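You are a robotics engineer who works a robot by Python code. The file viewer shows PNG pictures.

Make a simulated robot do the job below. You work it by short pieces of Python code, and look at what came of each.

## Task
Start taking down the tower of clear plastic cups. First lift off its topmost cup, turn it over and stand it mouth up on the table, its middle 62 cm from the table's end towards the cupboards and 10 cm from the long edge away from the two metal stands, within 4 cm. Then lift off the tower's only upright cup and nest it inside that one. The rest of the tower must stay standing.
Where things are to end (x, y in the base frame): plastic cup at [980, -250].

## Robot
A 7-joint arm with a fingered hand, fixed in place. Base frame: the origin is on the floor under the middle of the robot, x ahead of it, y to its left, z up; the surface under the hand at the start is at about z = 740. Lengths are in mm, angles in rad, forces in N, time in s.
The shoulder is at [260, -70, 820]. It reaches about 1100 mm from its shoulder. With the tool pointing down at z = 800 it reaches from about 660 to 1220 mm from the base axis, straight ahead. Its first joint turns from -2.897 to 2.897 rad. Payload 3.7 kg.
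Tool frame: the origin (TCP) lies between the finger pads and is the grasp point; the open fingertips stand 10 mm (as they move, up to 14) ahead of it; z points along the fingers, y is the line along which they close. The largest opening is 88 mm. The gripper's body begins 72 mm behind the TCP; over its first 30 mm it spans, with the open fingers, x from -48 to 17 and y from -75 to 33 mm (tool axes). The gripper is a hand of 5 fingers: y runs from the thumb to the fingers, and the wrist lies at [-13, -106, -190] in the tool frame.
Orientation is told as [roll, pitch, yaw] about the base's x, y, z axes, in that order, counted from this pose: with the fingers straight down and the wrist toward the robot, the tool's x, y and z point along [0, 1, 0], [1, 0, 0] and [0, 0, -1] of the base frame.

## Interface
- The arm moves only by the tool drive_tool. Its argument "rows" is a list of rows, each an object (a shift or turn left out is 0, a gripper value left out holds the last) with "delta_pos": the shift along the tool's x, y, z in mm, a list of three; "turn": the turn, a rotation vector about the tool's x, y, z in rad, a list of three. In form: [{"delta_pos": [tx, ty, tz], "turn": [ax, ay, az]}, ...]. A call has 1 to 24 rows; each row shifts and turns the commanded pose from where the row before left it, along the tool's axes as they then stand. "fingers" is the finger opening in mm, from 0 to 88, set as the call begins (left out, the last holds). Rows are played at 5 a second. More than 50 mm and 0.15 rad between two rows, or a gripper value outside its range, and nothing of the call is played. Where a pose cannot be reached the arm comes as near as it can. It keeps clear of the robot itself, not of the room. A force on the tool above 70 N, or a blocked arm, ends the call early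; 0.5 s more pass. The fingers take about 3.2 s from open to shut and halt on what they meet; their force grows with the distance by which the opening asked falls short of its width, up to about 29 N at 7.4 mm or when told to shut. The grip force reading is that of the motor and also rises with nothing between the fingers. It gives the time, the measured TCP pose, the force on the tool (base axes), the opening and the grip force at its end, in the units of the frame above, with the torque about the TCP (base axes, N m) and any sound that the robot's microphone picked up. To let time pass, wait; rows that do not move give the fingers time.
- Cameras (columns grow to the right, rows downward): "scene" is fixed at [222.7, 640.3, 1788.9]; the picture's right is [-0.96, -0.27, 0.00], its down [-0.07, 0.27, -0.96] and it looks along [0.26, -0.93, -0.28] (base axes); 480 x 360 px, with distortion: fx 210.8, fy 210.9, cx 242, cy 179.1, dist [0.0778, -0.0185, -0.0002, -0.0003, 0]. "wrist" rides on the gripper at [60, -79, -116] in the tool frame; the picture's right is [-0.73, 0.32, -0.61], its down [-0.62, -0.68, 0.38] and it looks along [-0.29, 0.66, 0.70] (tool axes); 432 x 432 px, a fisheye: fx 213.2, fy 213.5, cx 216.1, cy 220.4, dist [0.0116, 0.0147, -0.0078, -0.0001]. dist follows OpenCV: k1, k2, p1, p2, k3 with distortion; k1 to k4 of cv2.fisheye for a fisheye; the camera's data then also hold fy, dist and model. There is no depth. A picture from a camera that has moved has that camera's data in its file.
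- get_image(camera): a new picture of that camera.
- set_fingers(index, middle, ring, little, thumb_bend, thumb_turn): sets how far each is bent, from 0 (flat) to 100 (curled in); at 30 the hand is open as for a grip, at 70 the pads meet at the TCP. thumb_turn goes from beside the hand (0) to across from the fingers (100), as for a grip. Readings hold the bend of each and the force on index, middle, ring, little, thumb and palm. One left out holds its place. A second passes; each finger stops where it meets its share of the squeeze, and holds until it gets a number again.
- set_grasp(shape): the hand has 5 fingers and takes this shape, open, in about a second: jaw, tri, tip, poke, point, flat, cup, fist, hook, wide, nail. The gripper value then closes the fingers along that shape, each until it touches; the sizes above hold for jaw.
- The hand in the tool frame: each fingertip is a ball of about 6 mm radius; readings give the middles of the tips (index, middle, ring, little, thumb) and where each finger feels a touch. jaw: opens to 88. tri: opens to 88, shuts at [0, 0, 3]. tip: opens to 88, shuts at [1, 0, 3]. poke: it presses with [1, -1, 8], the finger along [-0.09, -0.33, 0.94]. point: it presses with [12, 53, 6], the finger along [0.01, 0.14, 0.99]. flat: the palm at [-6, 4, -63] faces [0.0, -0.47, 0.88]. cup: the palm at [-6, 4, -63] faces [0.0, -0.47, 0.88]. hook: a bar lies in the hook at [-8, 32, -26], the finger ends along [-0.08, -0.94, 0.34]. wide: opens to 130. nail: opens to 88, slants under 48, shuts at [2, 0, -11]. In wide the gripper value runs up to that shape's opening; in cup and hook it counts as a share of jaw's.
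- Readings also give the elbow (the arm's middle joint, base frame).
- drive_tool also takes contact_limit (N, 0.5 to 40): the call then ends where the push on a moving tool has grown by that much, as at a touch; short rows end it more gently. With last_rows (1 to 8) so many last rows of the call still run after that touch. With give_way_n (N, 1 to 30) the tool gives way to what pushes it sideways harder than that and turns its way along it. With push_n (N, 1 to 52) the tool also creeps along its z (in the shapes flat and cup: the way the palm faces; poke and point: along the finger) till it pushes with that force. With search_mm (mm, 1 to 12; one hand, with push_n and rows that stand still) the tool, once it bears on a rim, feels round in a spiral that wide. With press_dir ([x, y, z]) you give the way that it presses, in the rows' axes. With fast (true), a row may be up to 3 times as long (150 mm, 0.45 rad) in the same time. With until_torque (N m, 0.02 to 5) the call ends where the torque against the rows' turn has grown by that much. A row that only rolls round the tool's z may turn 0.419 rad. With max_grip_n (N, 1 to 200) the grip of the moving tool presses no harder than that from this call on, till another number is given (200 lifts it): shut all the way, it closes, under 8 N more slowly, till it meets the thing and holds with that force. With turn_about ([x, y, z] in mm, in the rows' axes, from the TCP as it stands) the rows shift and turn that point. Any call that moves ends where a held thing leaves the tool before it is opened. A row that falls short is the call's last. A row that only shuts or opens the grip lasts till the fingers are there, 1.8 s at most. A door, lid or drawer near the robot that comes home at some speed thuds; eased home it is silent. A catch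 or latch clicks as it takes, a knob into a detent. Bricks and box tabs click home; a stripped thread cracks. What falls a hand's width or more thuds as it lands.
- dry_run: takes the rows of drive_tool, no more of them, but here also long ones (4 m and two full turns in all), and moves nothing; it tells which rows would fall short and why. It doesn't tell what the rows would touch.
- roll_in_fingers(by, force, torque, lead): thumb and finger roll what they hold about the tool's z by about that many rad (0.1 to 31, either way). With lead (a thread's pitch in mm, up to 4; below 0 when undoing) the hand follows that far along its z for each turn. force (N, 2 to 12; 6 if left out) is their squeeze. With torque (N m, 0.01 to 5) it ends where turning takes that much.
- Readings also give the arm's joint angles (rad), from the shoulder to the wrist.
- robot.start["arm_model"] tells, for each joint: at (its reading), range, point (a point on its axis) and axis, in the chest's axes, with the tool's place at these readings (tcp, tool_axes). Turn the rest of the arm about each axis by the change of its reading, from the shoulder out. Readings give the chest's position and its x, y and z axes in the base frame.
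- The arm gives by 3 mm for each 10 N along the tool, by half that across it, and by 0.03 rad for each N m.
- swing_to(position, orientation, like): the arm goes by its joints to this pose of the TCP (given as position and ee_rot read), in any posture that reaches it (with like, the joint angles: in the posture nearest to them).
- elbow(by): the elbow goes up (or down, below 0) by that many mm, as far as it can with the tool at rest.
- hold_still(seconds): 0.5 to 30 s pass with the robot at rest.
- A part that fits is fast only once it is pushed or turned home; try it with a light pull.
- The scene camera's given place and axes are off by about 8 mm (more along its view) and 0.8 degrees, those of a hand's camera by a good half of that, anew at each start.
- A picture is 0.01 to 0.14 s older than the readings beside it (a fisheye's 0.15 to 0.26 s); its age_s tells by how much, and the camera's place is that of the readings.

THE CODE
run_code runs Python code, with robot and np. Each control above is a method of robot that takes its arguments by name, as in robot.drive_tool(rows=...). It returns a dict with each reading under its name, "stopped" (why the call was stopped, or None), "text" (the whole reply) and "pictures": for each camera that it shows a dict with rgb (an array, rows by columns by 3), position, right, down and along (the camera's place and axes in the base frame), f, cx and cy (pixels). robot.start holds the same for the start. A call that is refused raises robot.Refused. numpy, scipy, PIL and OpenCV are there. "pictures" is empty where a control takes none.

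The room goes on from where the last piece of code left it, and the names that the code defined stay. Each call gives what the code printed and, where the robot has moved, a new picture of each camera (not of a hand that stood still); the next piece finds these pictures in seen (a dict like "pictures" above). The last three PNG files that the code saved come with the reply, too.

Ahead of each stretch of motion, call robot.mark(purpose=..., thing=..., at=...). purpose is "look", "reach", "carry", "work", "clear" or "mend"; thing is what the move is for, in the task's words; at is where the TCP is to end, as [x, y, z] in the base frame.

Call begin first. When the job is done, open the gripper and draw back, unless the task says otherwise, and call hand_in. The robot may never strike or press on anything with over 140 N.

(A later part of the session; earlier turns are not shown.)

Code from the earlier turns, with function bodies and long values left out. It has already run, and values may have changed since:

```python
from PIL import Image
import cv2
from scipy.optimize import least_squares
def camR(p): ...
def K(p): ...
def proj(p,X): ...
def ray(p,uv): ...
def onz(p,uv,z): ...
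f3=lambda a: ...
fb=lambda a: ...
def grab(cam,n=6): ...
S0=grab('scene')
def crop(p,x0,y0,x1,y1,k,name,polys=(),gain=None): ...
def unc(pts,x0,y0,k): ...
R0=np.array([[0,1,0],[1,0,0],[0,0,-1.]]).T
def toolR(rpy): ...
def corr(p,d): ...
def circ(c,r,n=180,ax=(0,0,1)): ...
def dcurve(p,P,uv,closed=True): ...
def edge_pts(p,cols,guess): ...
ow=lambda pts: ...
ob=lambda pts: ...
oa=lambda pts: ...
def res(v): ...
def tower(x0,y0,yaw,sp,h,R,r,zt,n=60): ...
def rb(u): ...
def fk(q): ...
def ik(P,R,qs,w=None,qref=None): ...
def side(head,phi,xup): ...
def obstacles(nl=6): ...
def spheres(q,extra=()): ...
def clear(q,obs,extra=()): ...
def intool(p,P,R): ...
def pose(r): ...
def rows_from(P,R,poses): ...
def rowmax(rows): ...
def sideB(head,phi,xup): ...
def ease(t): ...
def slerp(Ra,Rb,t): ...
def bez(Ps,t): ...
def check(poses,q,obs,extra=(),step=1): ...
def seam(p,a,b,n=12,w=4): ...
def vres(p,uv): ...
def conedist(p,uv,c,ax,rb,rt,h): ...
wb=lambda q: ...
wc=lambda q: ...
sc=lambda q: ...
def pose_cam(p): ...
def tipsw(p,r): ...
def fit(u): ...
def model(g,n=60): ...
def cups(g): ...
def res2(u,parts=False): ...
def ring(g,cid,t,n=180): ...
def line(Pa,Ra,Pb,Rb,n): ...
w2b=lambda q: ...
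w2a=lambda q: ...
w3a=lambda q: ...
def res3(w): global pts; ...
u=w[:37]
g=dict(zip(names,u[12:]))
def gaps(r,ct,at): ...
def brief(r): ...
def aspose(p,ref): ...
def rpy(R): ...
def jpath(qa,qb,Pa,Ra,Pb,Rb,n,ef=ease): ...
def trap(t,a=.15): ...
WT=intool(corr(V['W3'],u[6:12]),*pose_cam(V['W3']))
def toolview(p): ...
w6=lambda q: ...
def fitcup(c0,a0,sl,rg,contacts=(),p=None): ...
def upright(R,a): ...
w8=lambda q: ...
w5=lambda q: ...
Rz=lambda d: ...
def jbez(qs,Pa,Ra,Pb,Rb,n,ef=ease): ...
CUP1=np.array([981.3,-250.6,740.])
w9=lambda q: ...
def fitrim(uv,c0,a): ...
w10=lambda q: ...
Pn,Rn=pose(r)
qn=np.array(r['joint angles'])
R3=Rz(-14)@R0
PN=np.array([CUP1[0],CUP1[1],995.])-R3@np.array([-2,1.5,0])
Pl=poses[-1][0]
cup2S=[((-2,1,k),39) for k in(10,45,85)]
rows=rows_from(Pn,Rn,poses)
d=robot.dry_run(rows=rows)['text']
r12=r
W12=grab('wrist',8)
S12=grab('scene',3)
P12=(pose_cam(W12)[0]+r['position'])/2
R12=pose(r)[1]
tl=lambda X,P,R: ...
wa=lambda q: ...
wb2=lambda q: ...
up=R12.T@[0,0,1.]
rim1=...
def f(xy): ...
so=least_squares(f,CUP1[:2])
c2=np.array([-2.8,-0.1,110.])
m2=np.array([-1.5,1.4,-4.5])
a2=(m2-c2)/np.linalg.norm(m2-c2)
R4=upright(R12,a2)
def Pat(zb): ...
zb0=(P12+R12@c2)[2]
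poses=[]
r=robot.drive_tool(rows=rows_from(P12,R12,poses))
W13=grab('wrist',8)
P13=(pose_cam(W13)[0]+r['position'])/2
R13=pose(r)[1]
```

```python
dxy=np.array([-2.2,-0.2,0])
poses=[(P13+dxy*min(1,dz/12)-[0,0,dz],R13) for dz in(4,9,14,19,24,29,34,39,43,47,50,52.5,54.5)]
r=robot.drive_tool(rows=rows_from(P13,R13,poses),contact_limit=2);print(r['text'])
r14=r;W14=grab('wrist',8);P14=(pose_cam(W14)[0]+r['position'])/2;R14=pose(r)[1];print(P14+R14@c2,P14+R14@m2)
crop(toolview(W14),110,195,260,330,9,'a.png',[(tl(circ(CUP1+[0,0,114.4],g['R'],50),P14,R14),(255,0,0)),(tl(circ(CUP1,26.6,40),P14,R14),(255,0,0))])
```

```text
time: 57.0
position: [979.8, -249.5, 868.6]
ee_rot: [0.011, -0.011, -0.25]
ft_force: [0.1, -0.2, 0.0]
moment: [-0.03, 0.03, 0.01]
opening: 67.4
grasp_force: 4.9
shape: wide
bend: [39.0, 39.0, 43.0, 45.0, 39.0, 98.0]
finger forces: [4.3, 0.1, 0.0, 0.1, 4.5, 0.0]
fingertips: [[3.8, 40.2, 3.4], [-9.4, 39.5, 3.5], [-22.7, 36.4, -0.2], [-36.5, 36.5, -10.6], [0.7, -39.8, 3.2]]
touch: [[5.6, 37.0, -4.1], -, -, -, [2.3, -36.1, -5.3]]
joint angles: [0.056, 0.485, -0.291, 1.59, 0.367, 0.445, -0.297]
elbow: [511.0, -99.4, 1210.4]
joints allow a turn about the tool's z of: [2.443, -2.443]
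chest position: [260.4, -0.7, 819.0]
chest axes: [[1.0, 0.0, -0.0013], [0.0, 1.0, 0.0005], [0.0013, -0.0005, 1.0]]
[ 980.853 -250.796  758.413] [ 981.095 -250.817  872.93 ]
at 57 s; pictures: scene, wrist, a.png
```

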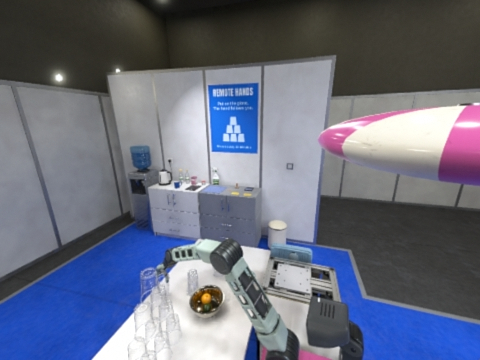

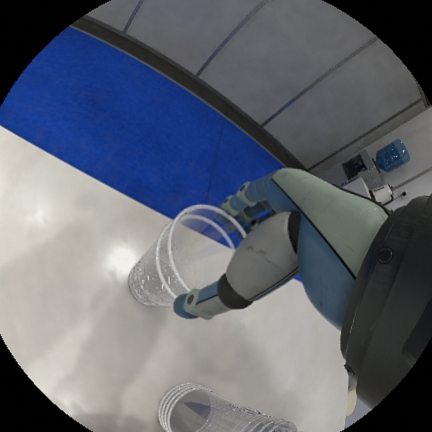

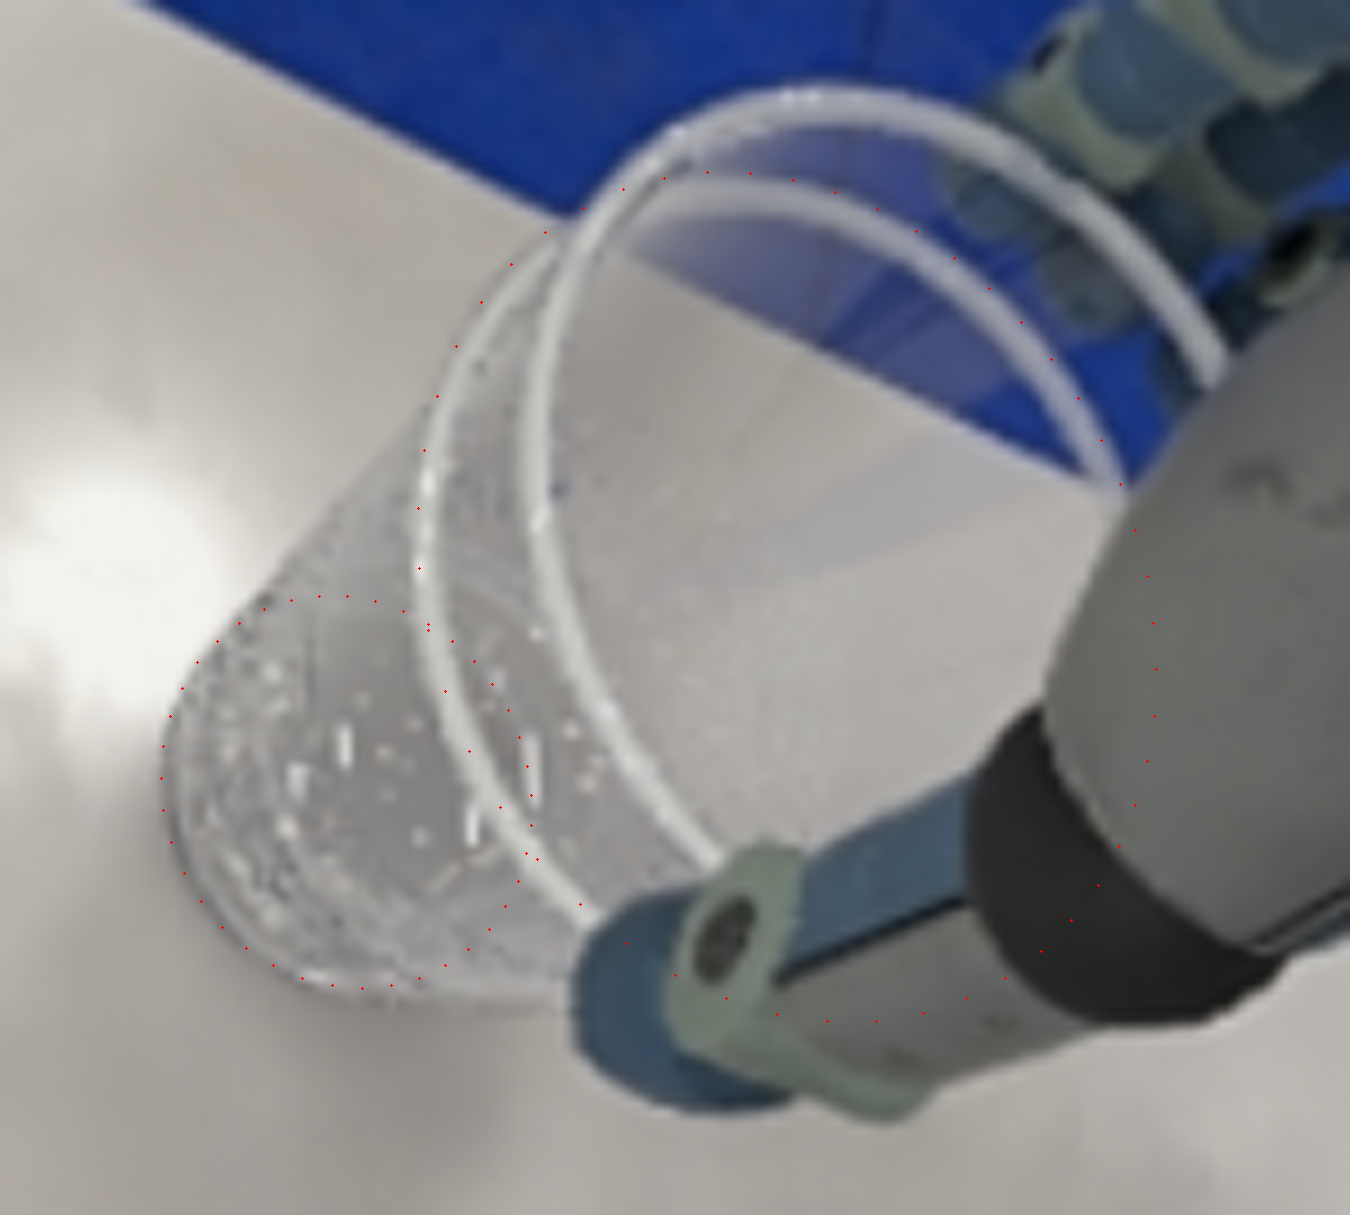

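```python
robot.mark(purpose='clear',thing='the nested cups',at=[965,-262,1020])
r=robot.drive_tool(rows=[{}],fingers=104);print(r['text'])
r15=r;W15=grab('wrist',3);W15=grab('wrist',6);P15=(pose_cam(W15)[0]+r['position'])/2;R15=pose(r)[1]
crop(toolview(W15),110,195,260,330,9,'a.png',[(tl(circ(CUP1+[0,0,114.4],g['R'],50),P15,R15),(255,0,0)),(tl(circ(CUP1+[0,0,121.4],g['R'],50),P15,R15),(0,255,0)),(tl(circ(CUP1,26.6,40),P15,R15),(255,0,0))])
crop(W15,150,370,250,432,13,'b.png')
```

```text
time: 58.4
position: [979.8, -249.5, 868.6]
ee_rot: [0.011, -0.011, -0.25]
ft_force: [0.1, 0.2, 0.6]
mean force: [0.12, -0.03, 0.09]
moment: [-0.01, 0.01, 0.0]
opening: 101.4
grasp_force: 0.0
shape: wide
bend: [25.0, 25.0, 24.0, 19.0, 3.0, 98.0]
finger forces: [0.0, 0.1, 0.0, 0.0, 0.1, 0.1]
fingertips: [[5.1, 57.0, -3.0], [-8.8, 58.3, -1.2], [-23.2, 57.5, -3.9], [-35.8, 55.0, -21.4], [0.3, -58.3, -2.9]]
joint angles: [0.056, 0.485, -0.291, 1.59, 0.367, 0.445, -0.297]
elbow: [511.0, -99.4, 1210.4]
joints allow a turn about the tool's z of: [2.443, -2.443]
chest position: [260.4, -0.7, 819.0]
chest axes: [[1.0, 0.0, -0.0013], [0.0, 1.0, 0.0005], [0.0013, -0.0005, 1.0]]
at 58 s; pictures: scene, wrist, a.png, b.png
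```

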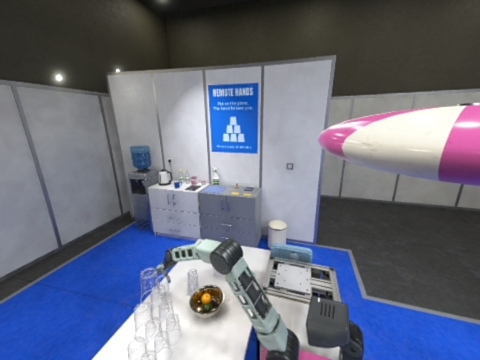

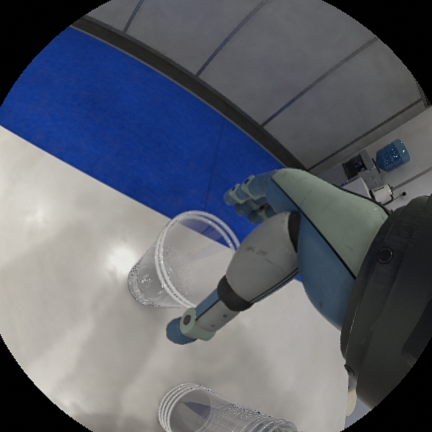

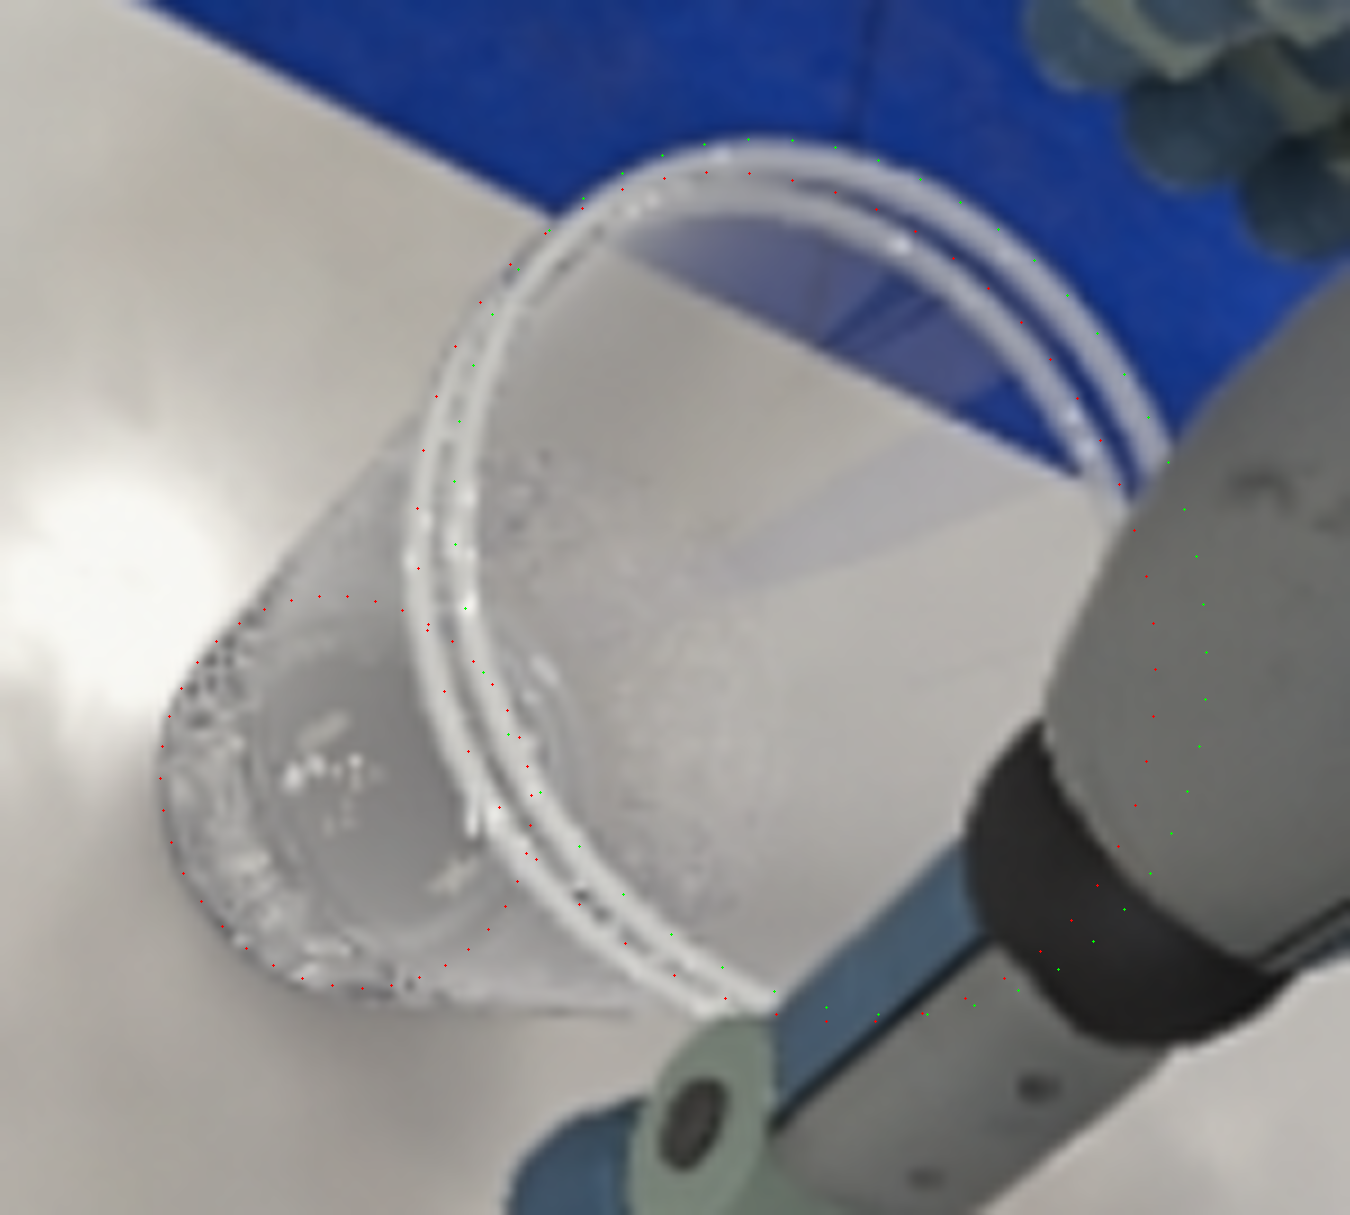

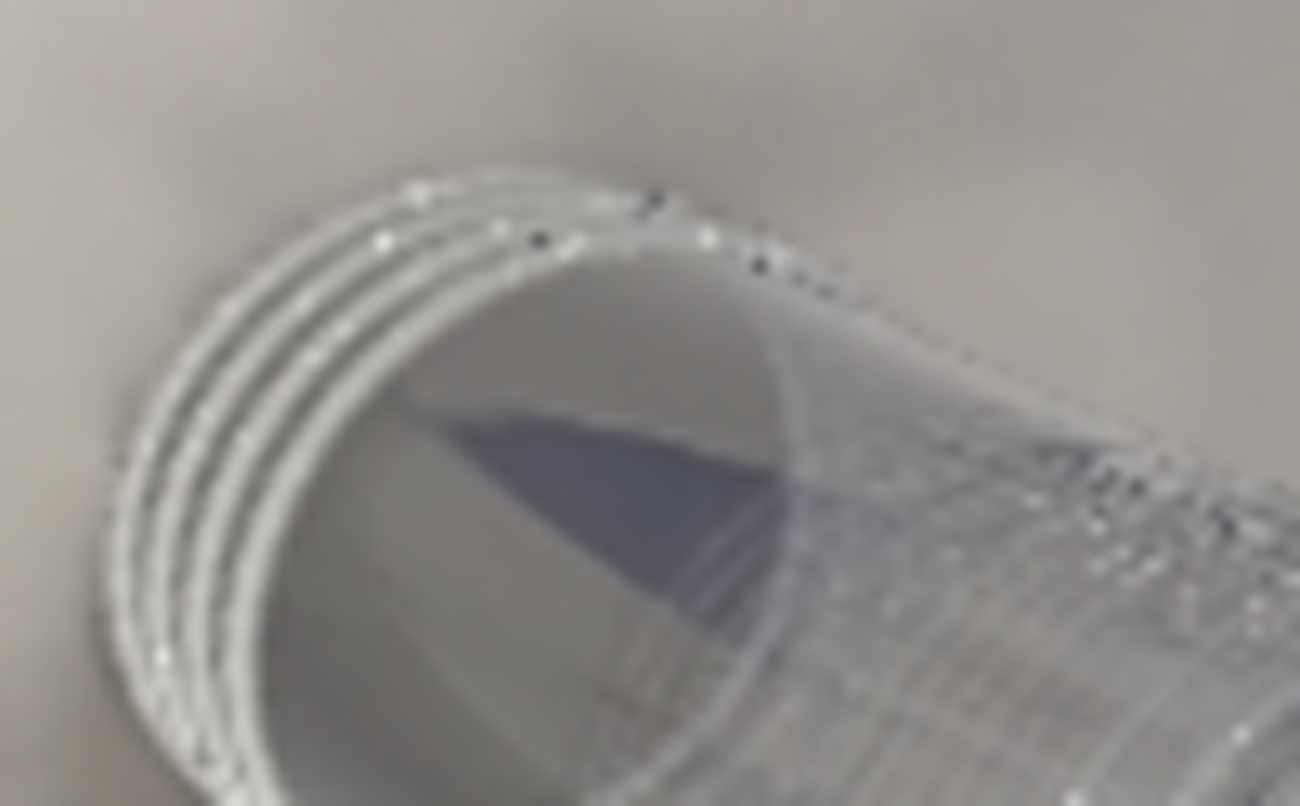

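```python
poses=[(bez([P15,P15+[0,0,90],[975,-262,1030]],ease(t)),R15) for t in np.arange(1,8)/7]
robot.mark(purpose='clear',thing='the nested cups',at=[975,-262,1030])
r=robot.drive_tool(rows=rows_from(P15,R15,poses));print(r['text'])
W16=grab('wrist',6);S16=grab('scene',4);P16=(pose_cam(W16)[0]+r['position'])/2;R16=pose(r)[1]
crop(toolview(W16),50,220,290,432,5,'a.png',[(tl(circ([980,-250,862],g['R'],40),P16,R16),(255,0,0)),(tl(circ([980,-250,740],26.6,30),P16,R16),(255,0,0))])
im=np.hstack([cv2.resize(p['rgb'][205:360,110:240],None,fx=6,fy=6,interpolation=cv2.INTER_CUBIC) for p in(S0,S16)]);Image.fromarray(im).save('b.png')
crop(S16,115,260,195,360,12,'c.png',gain=(120,255))
```

```text
time: 60.3
position: [976.2, -262.1, 1027.8]
ee_rot: [0.011, -0.011, -0.25]
ft_force: [-0.1, 0.4, 0.9]
moment: [0.02, 0.0, 0.04]
opening: 101.4
grasp_force: 0.1
shape: wide
bend: [24.0, 25.0, 24.0, 18.0, 3.0, 98.0]
finger forces: [0.1, 0.0, 0.1, 0.0, 0.1, 0.1]
fingertips: [[5.1, 57.0, -3.0], [-8.8, 58.3, -1.2], [-23.2, 57.5, -3.9], [-35.8, 55.0, -21.4], [0.3, -58.3, -2.9]]
joint angles: [0.044, 0.407, -0.358, 1.325, 0.278, 0.787, -0.206]
elbow: [479.1, -92.2, 1233.4]
joints allow a turn about the tool's z of: [1.92, -1.745]
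chest position: [260.4, -0.7, 819.0]
chest axes: [[1.0, 0.0, -0.0012], [0.0, 1.0, 0.0005], [0.0012, -0.0005, 1.0]]
at 60 s; pictures: scene, wrist, a.png, b.png, c.png
```

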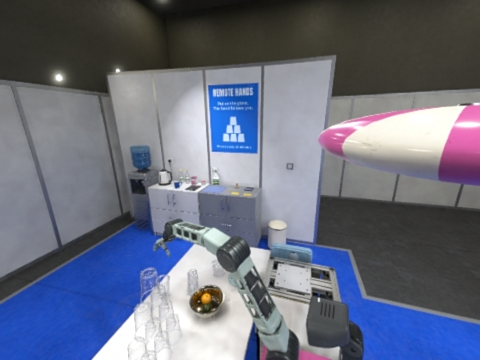

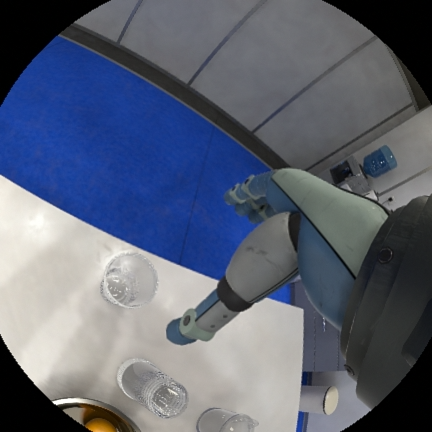

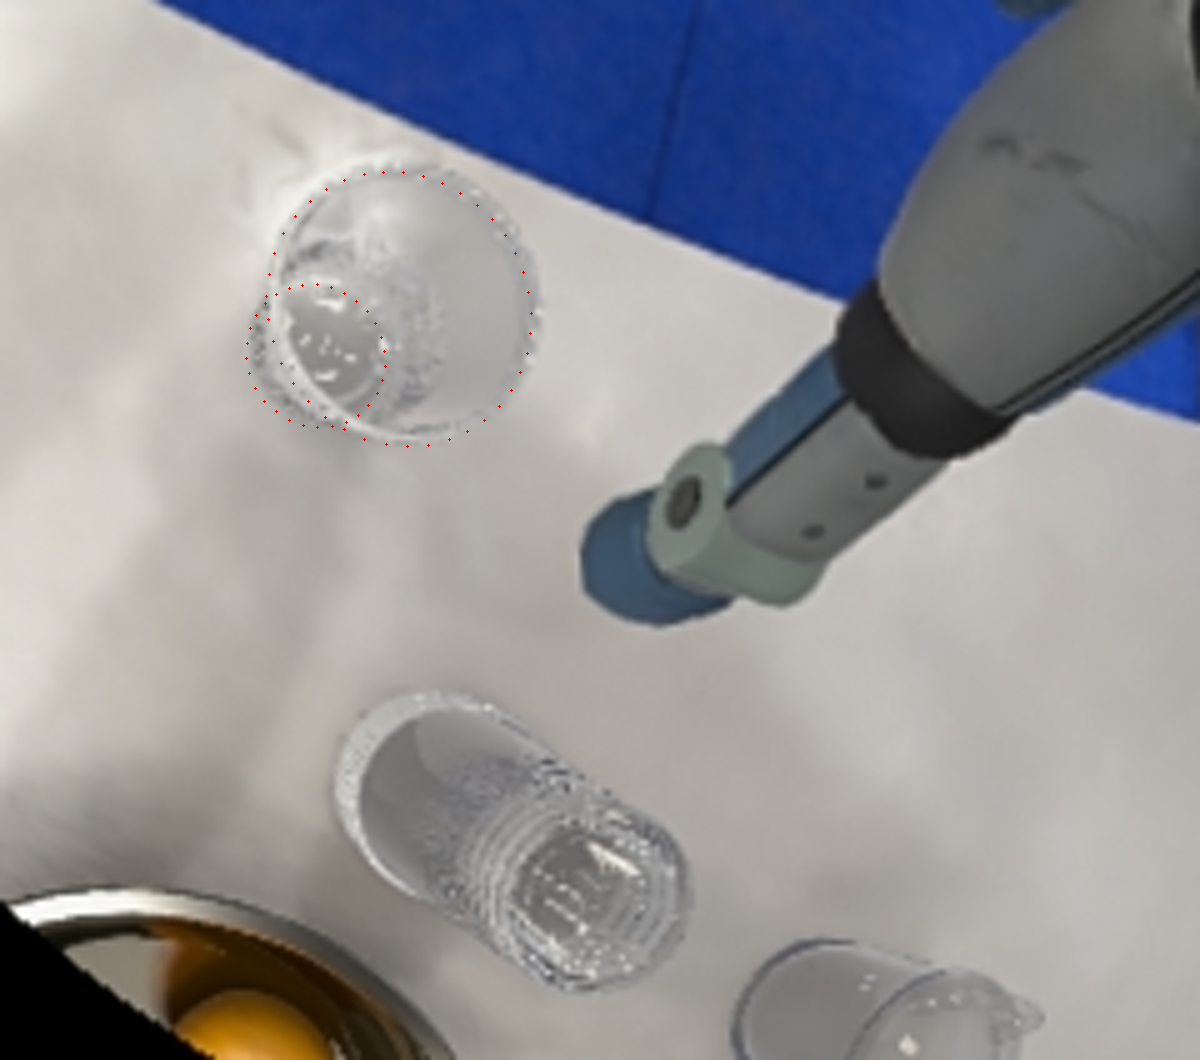

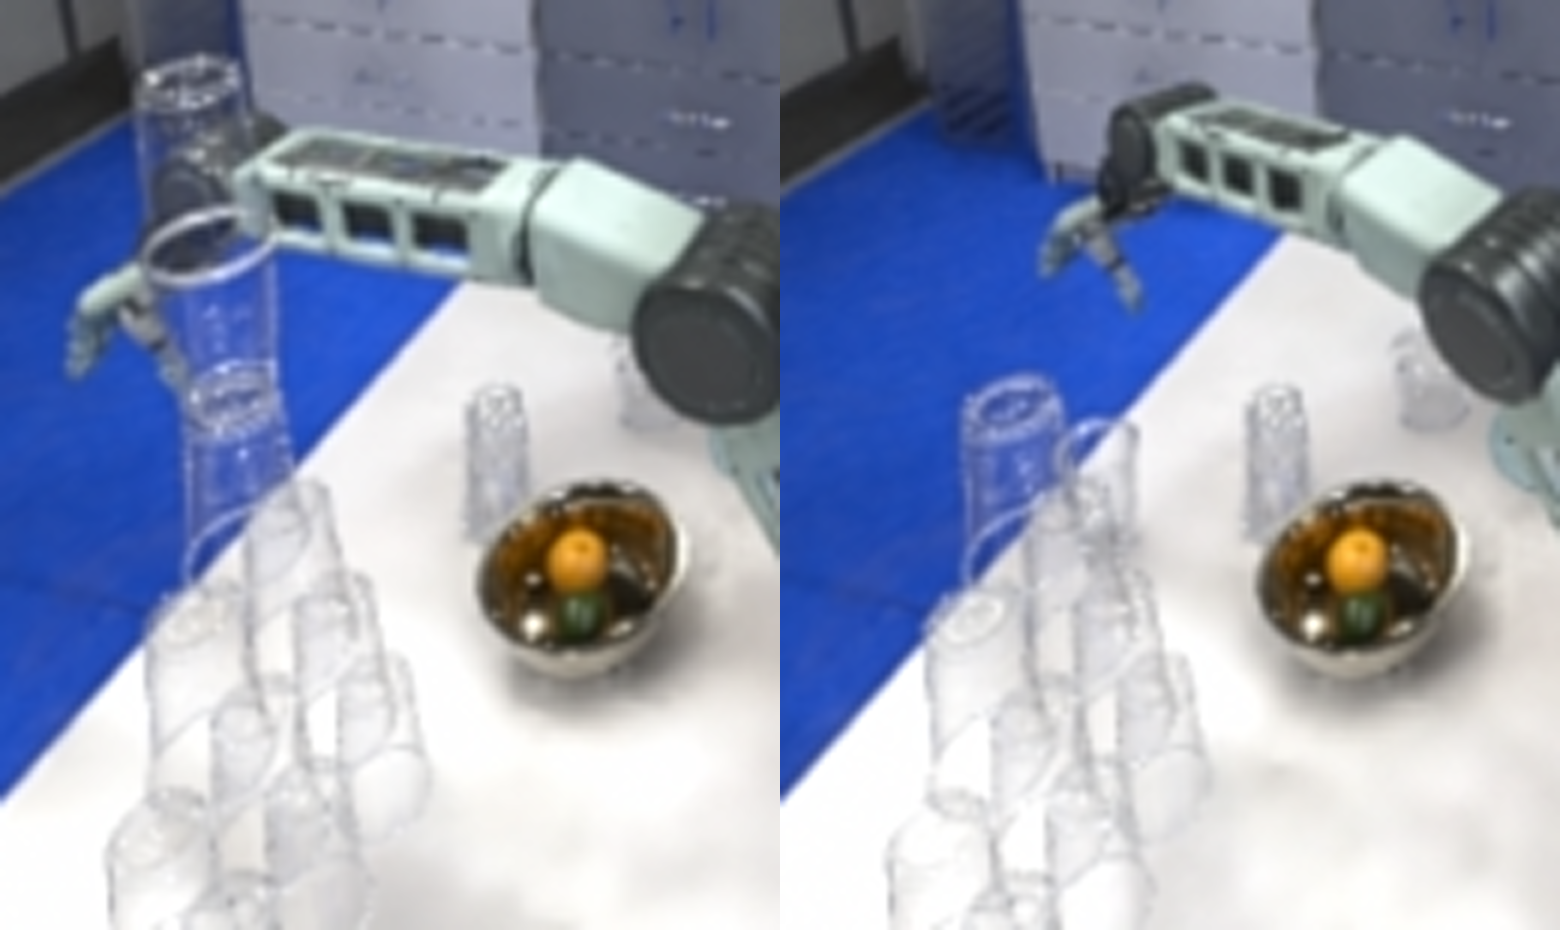

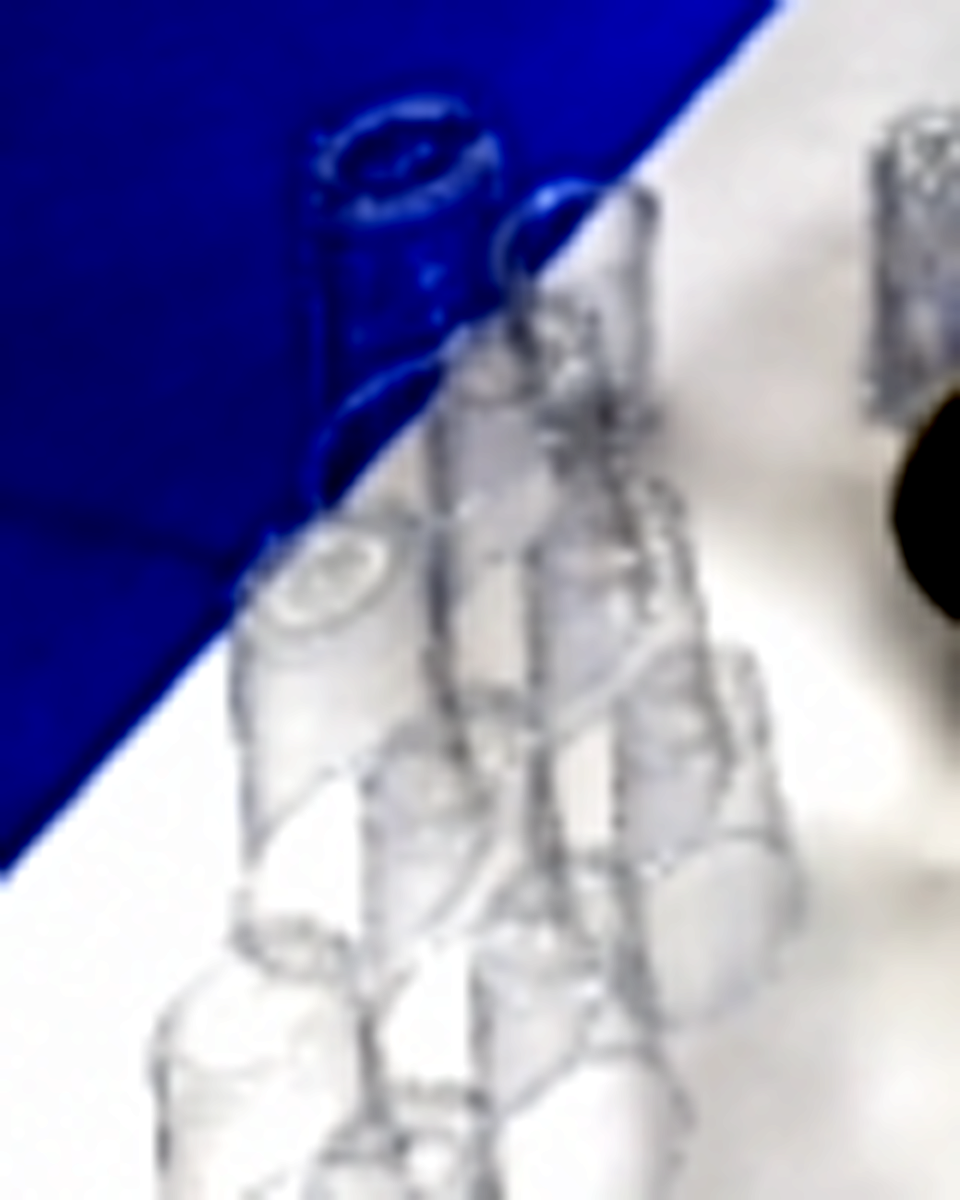

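Request:
hand_in()

```text
Handed in.
```

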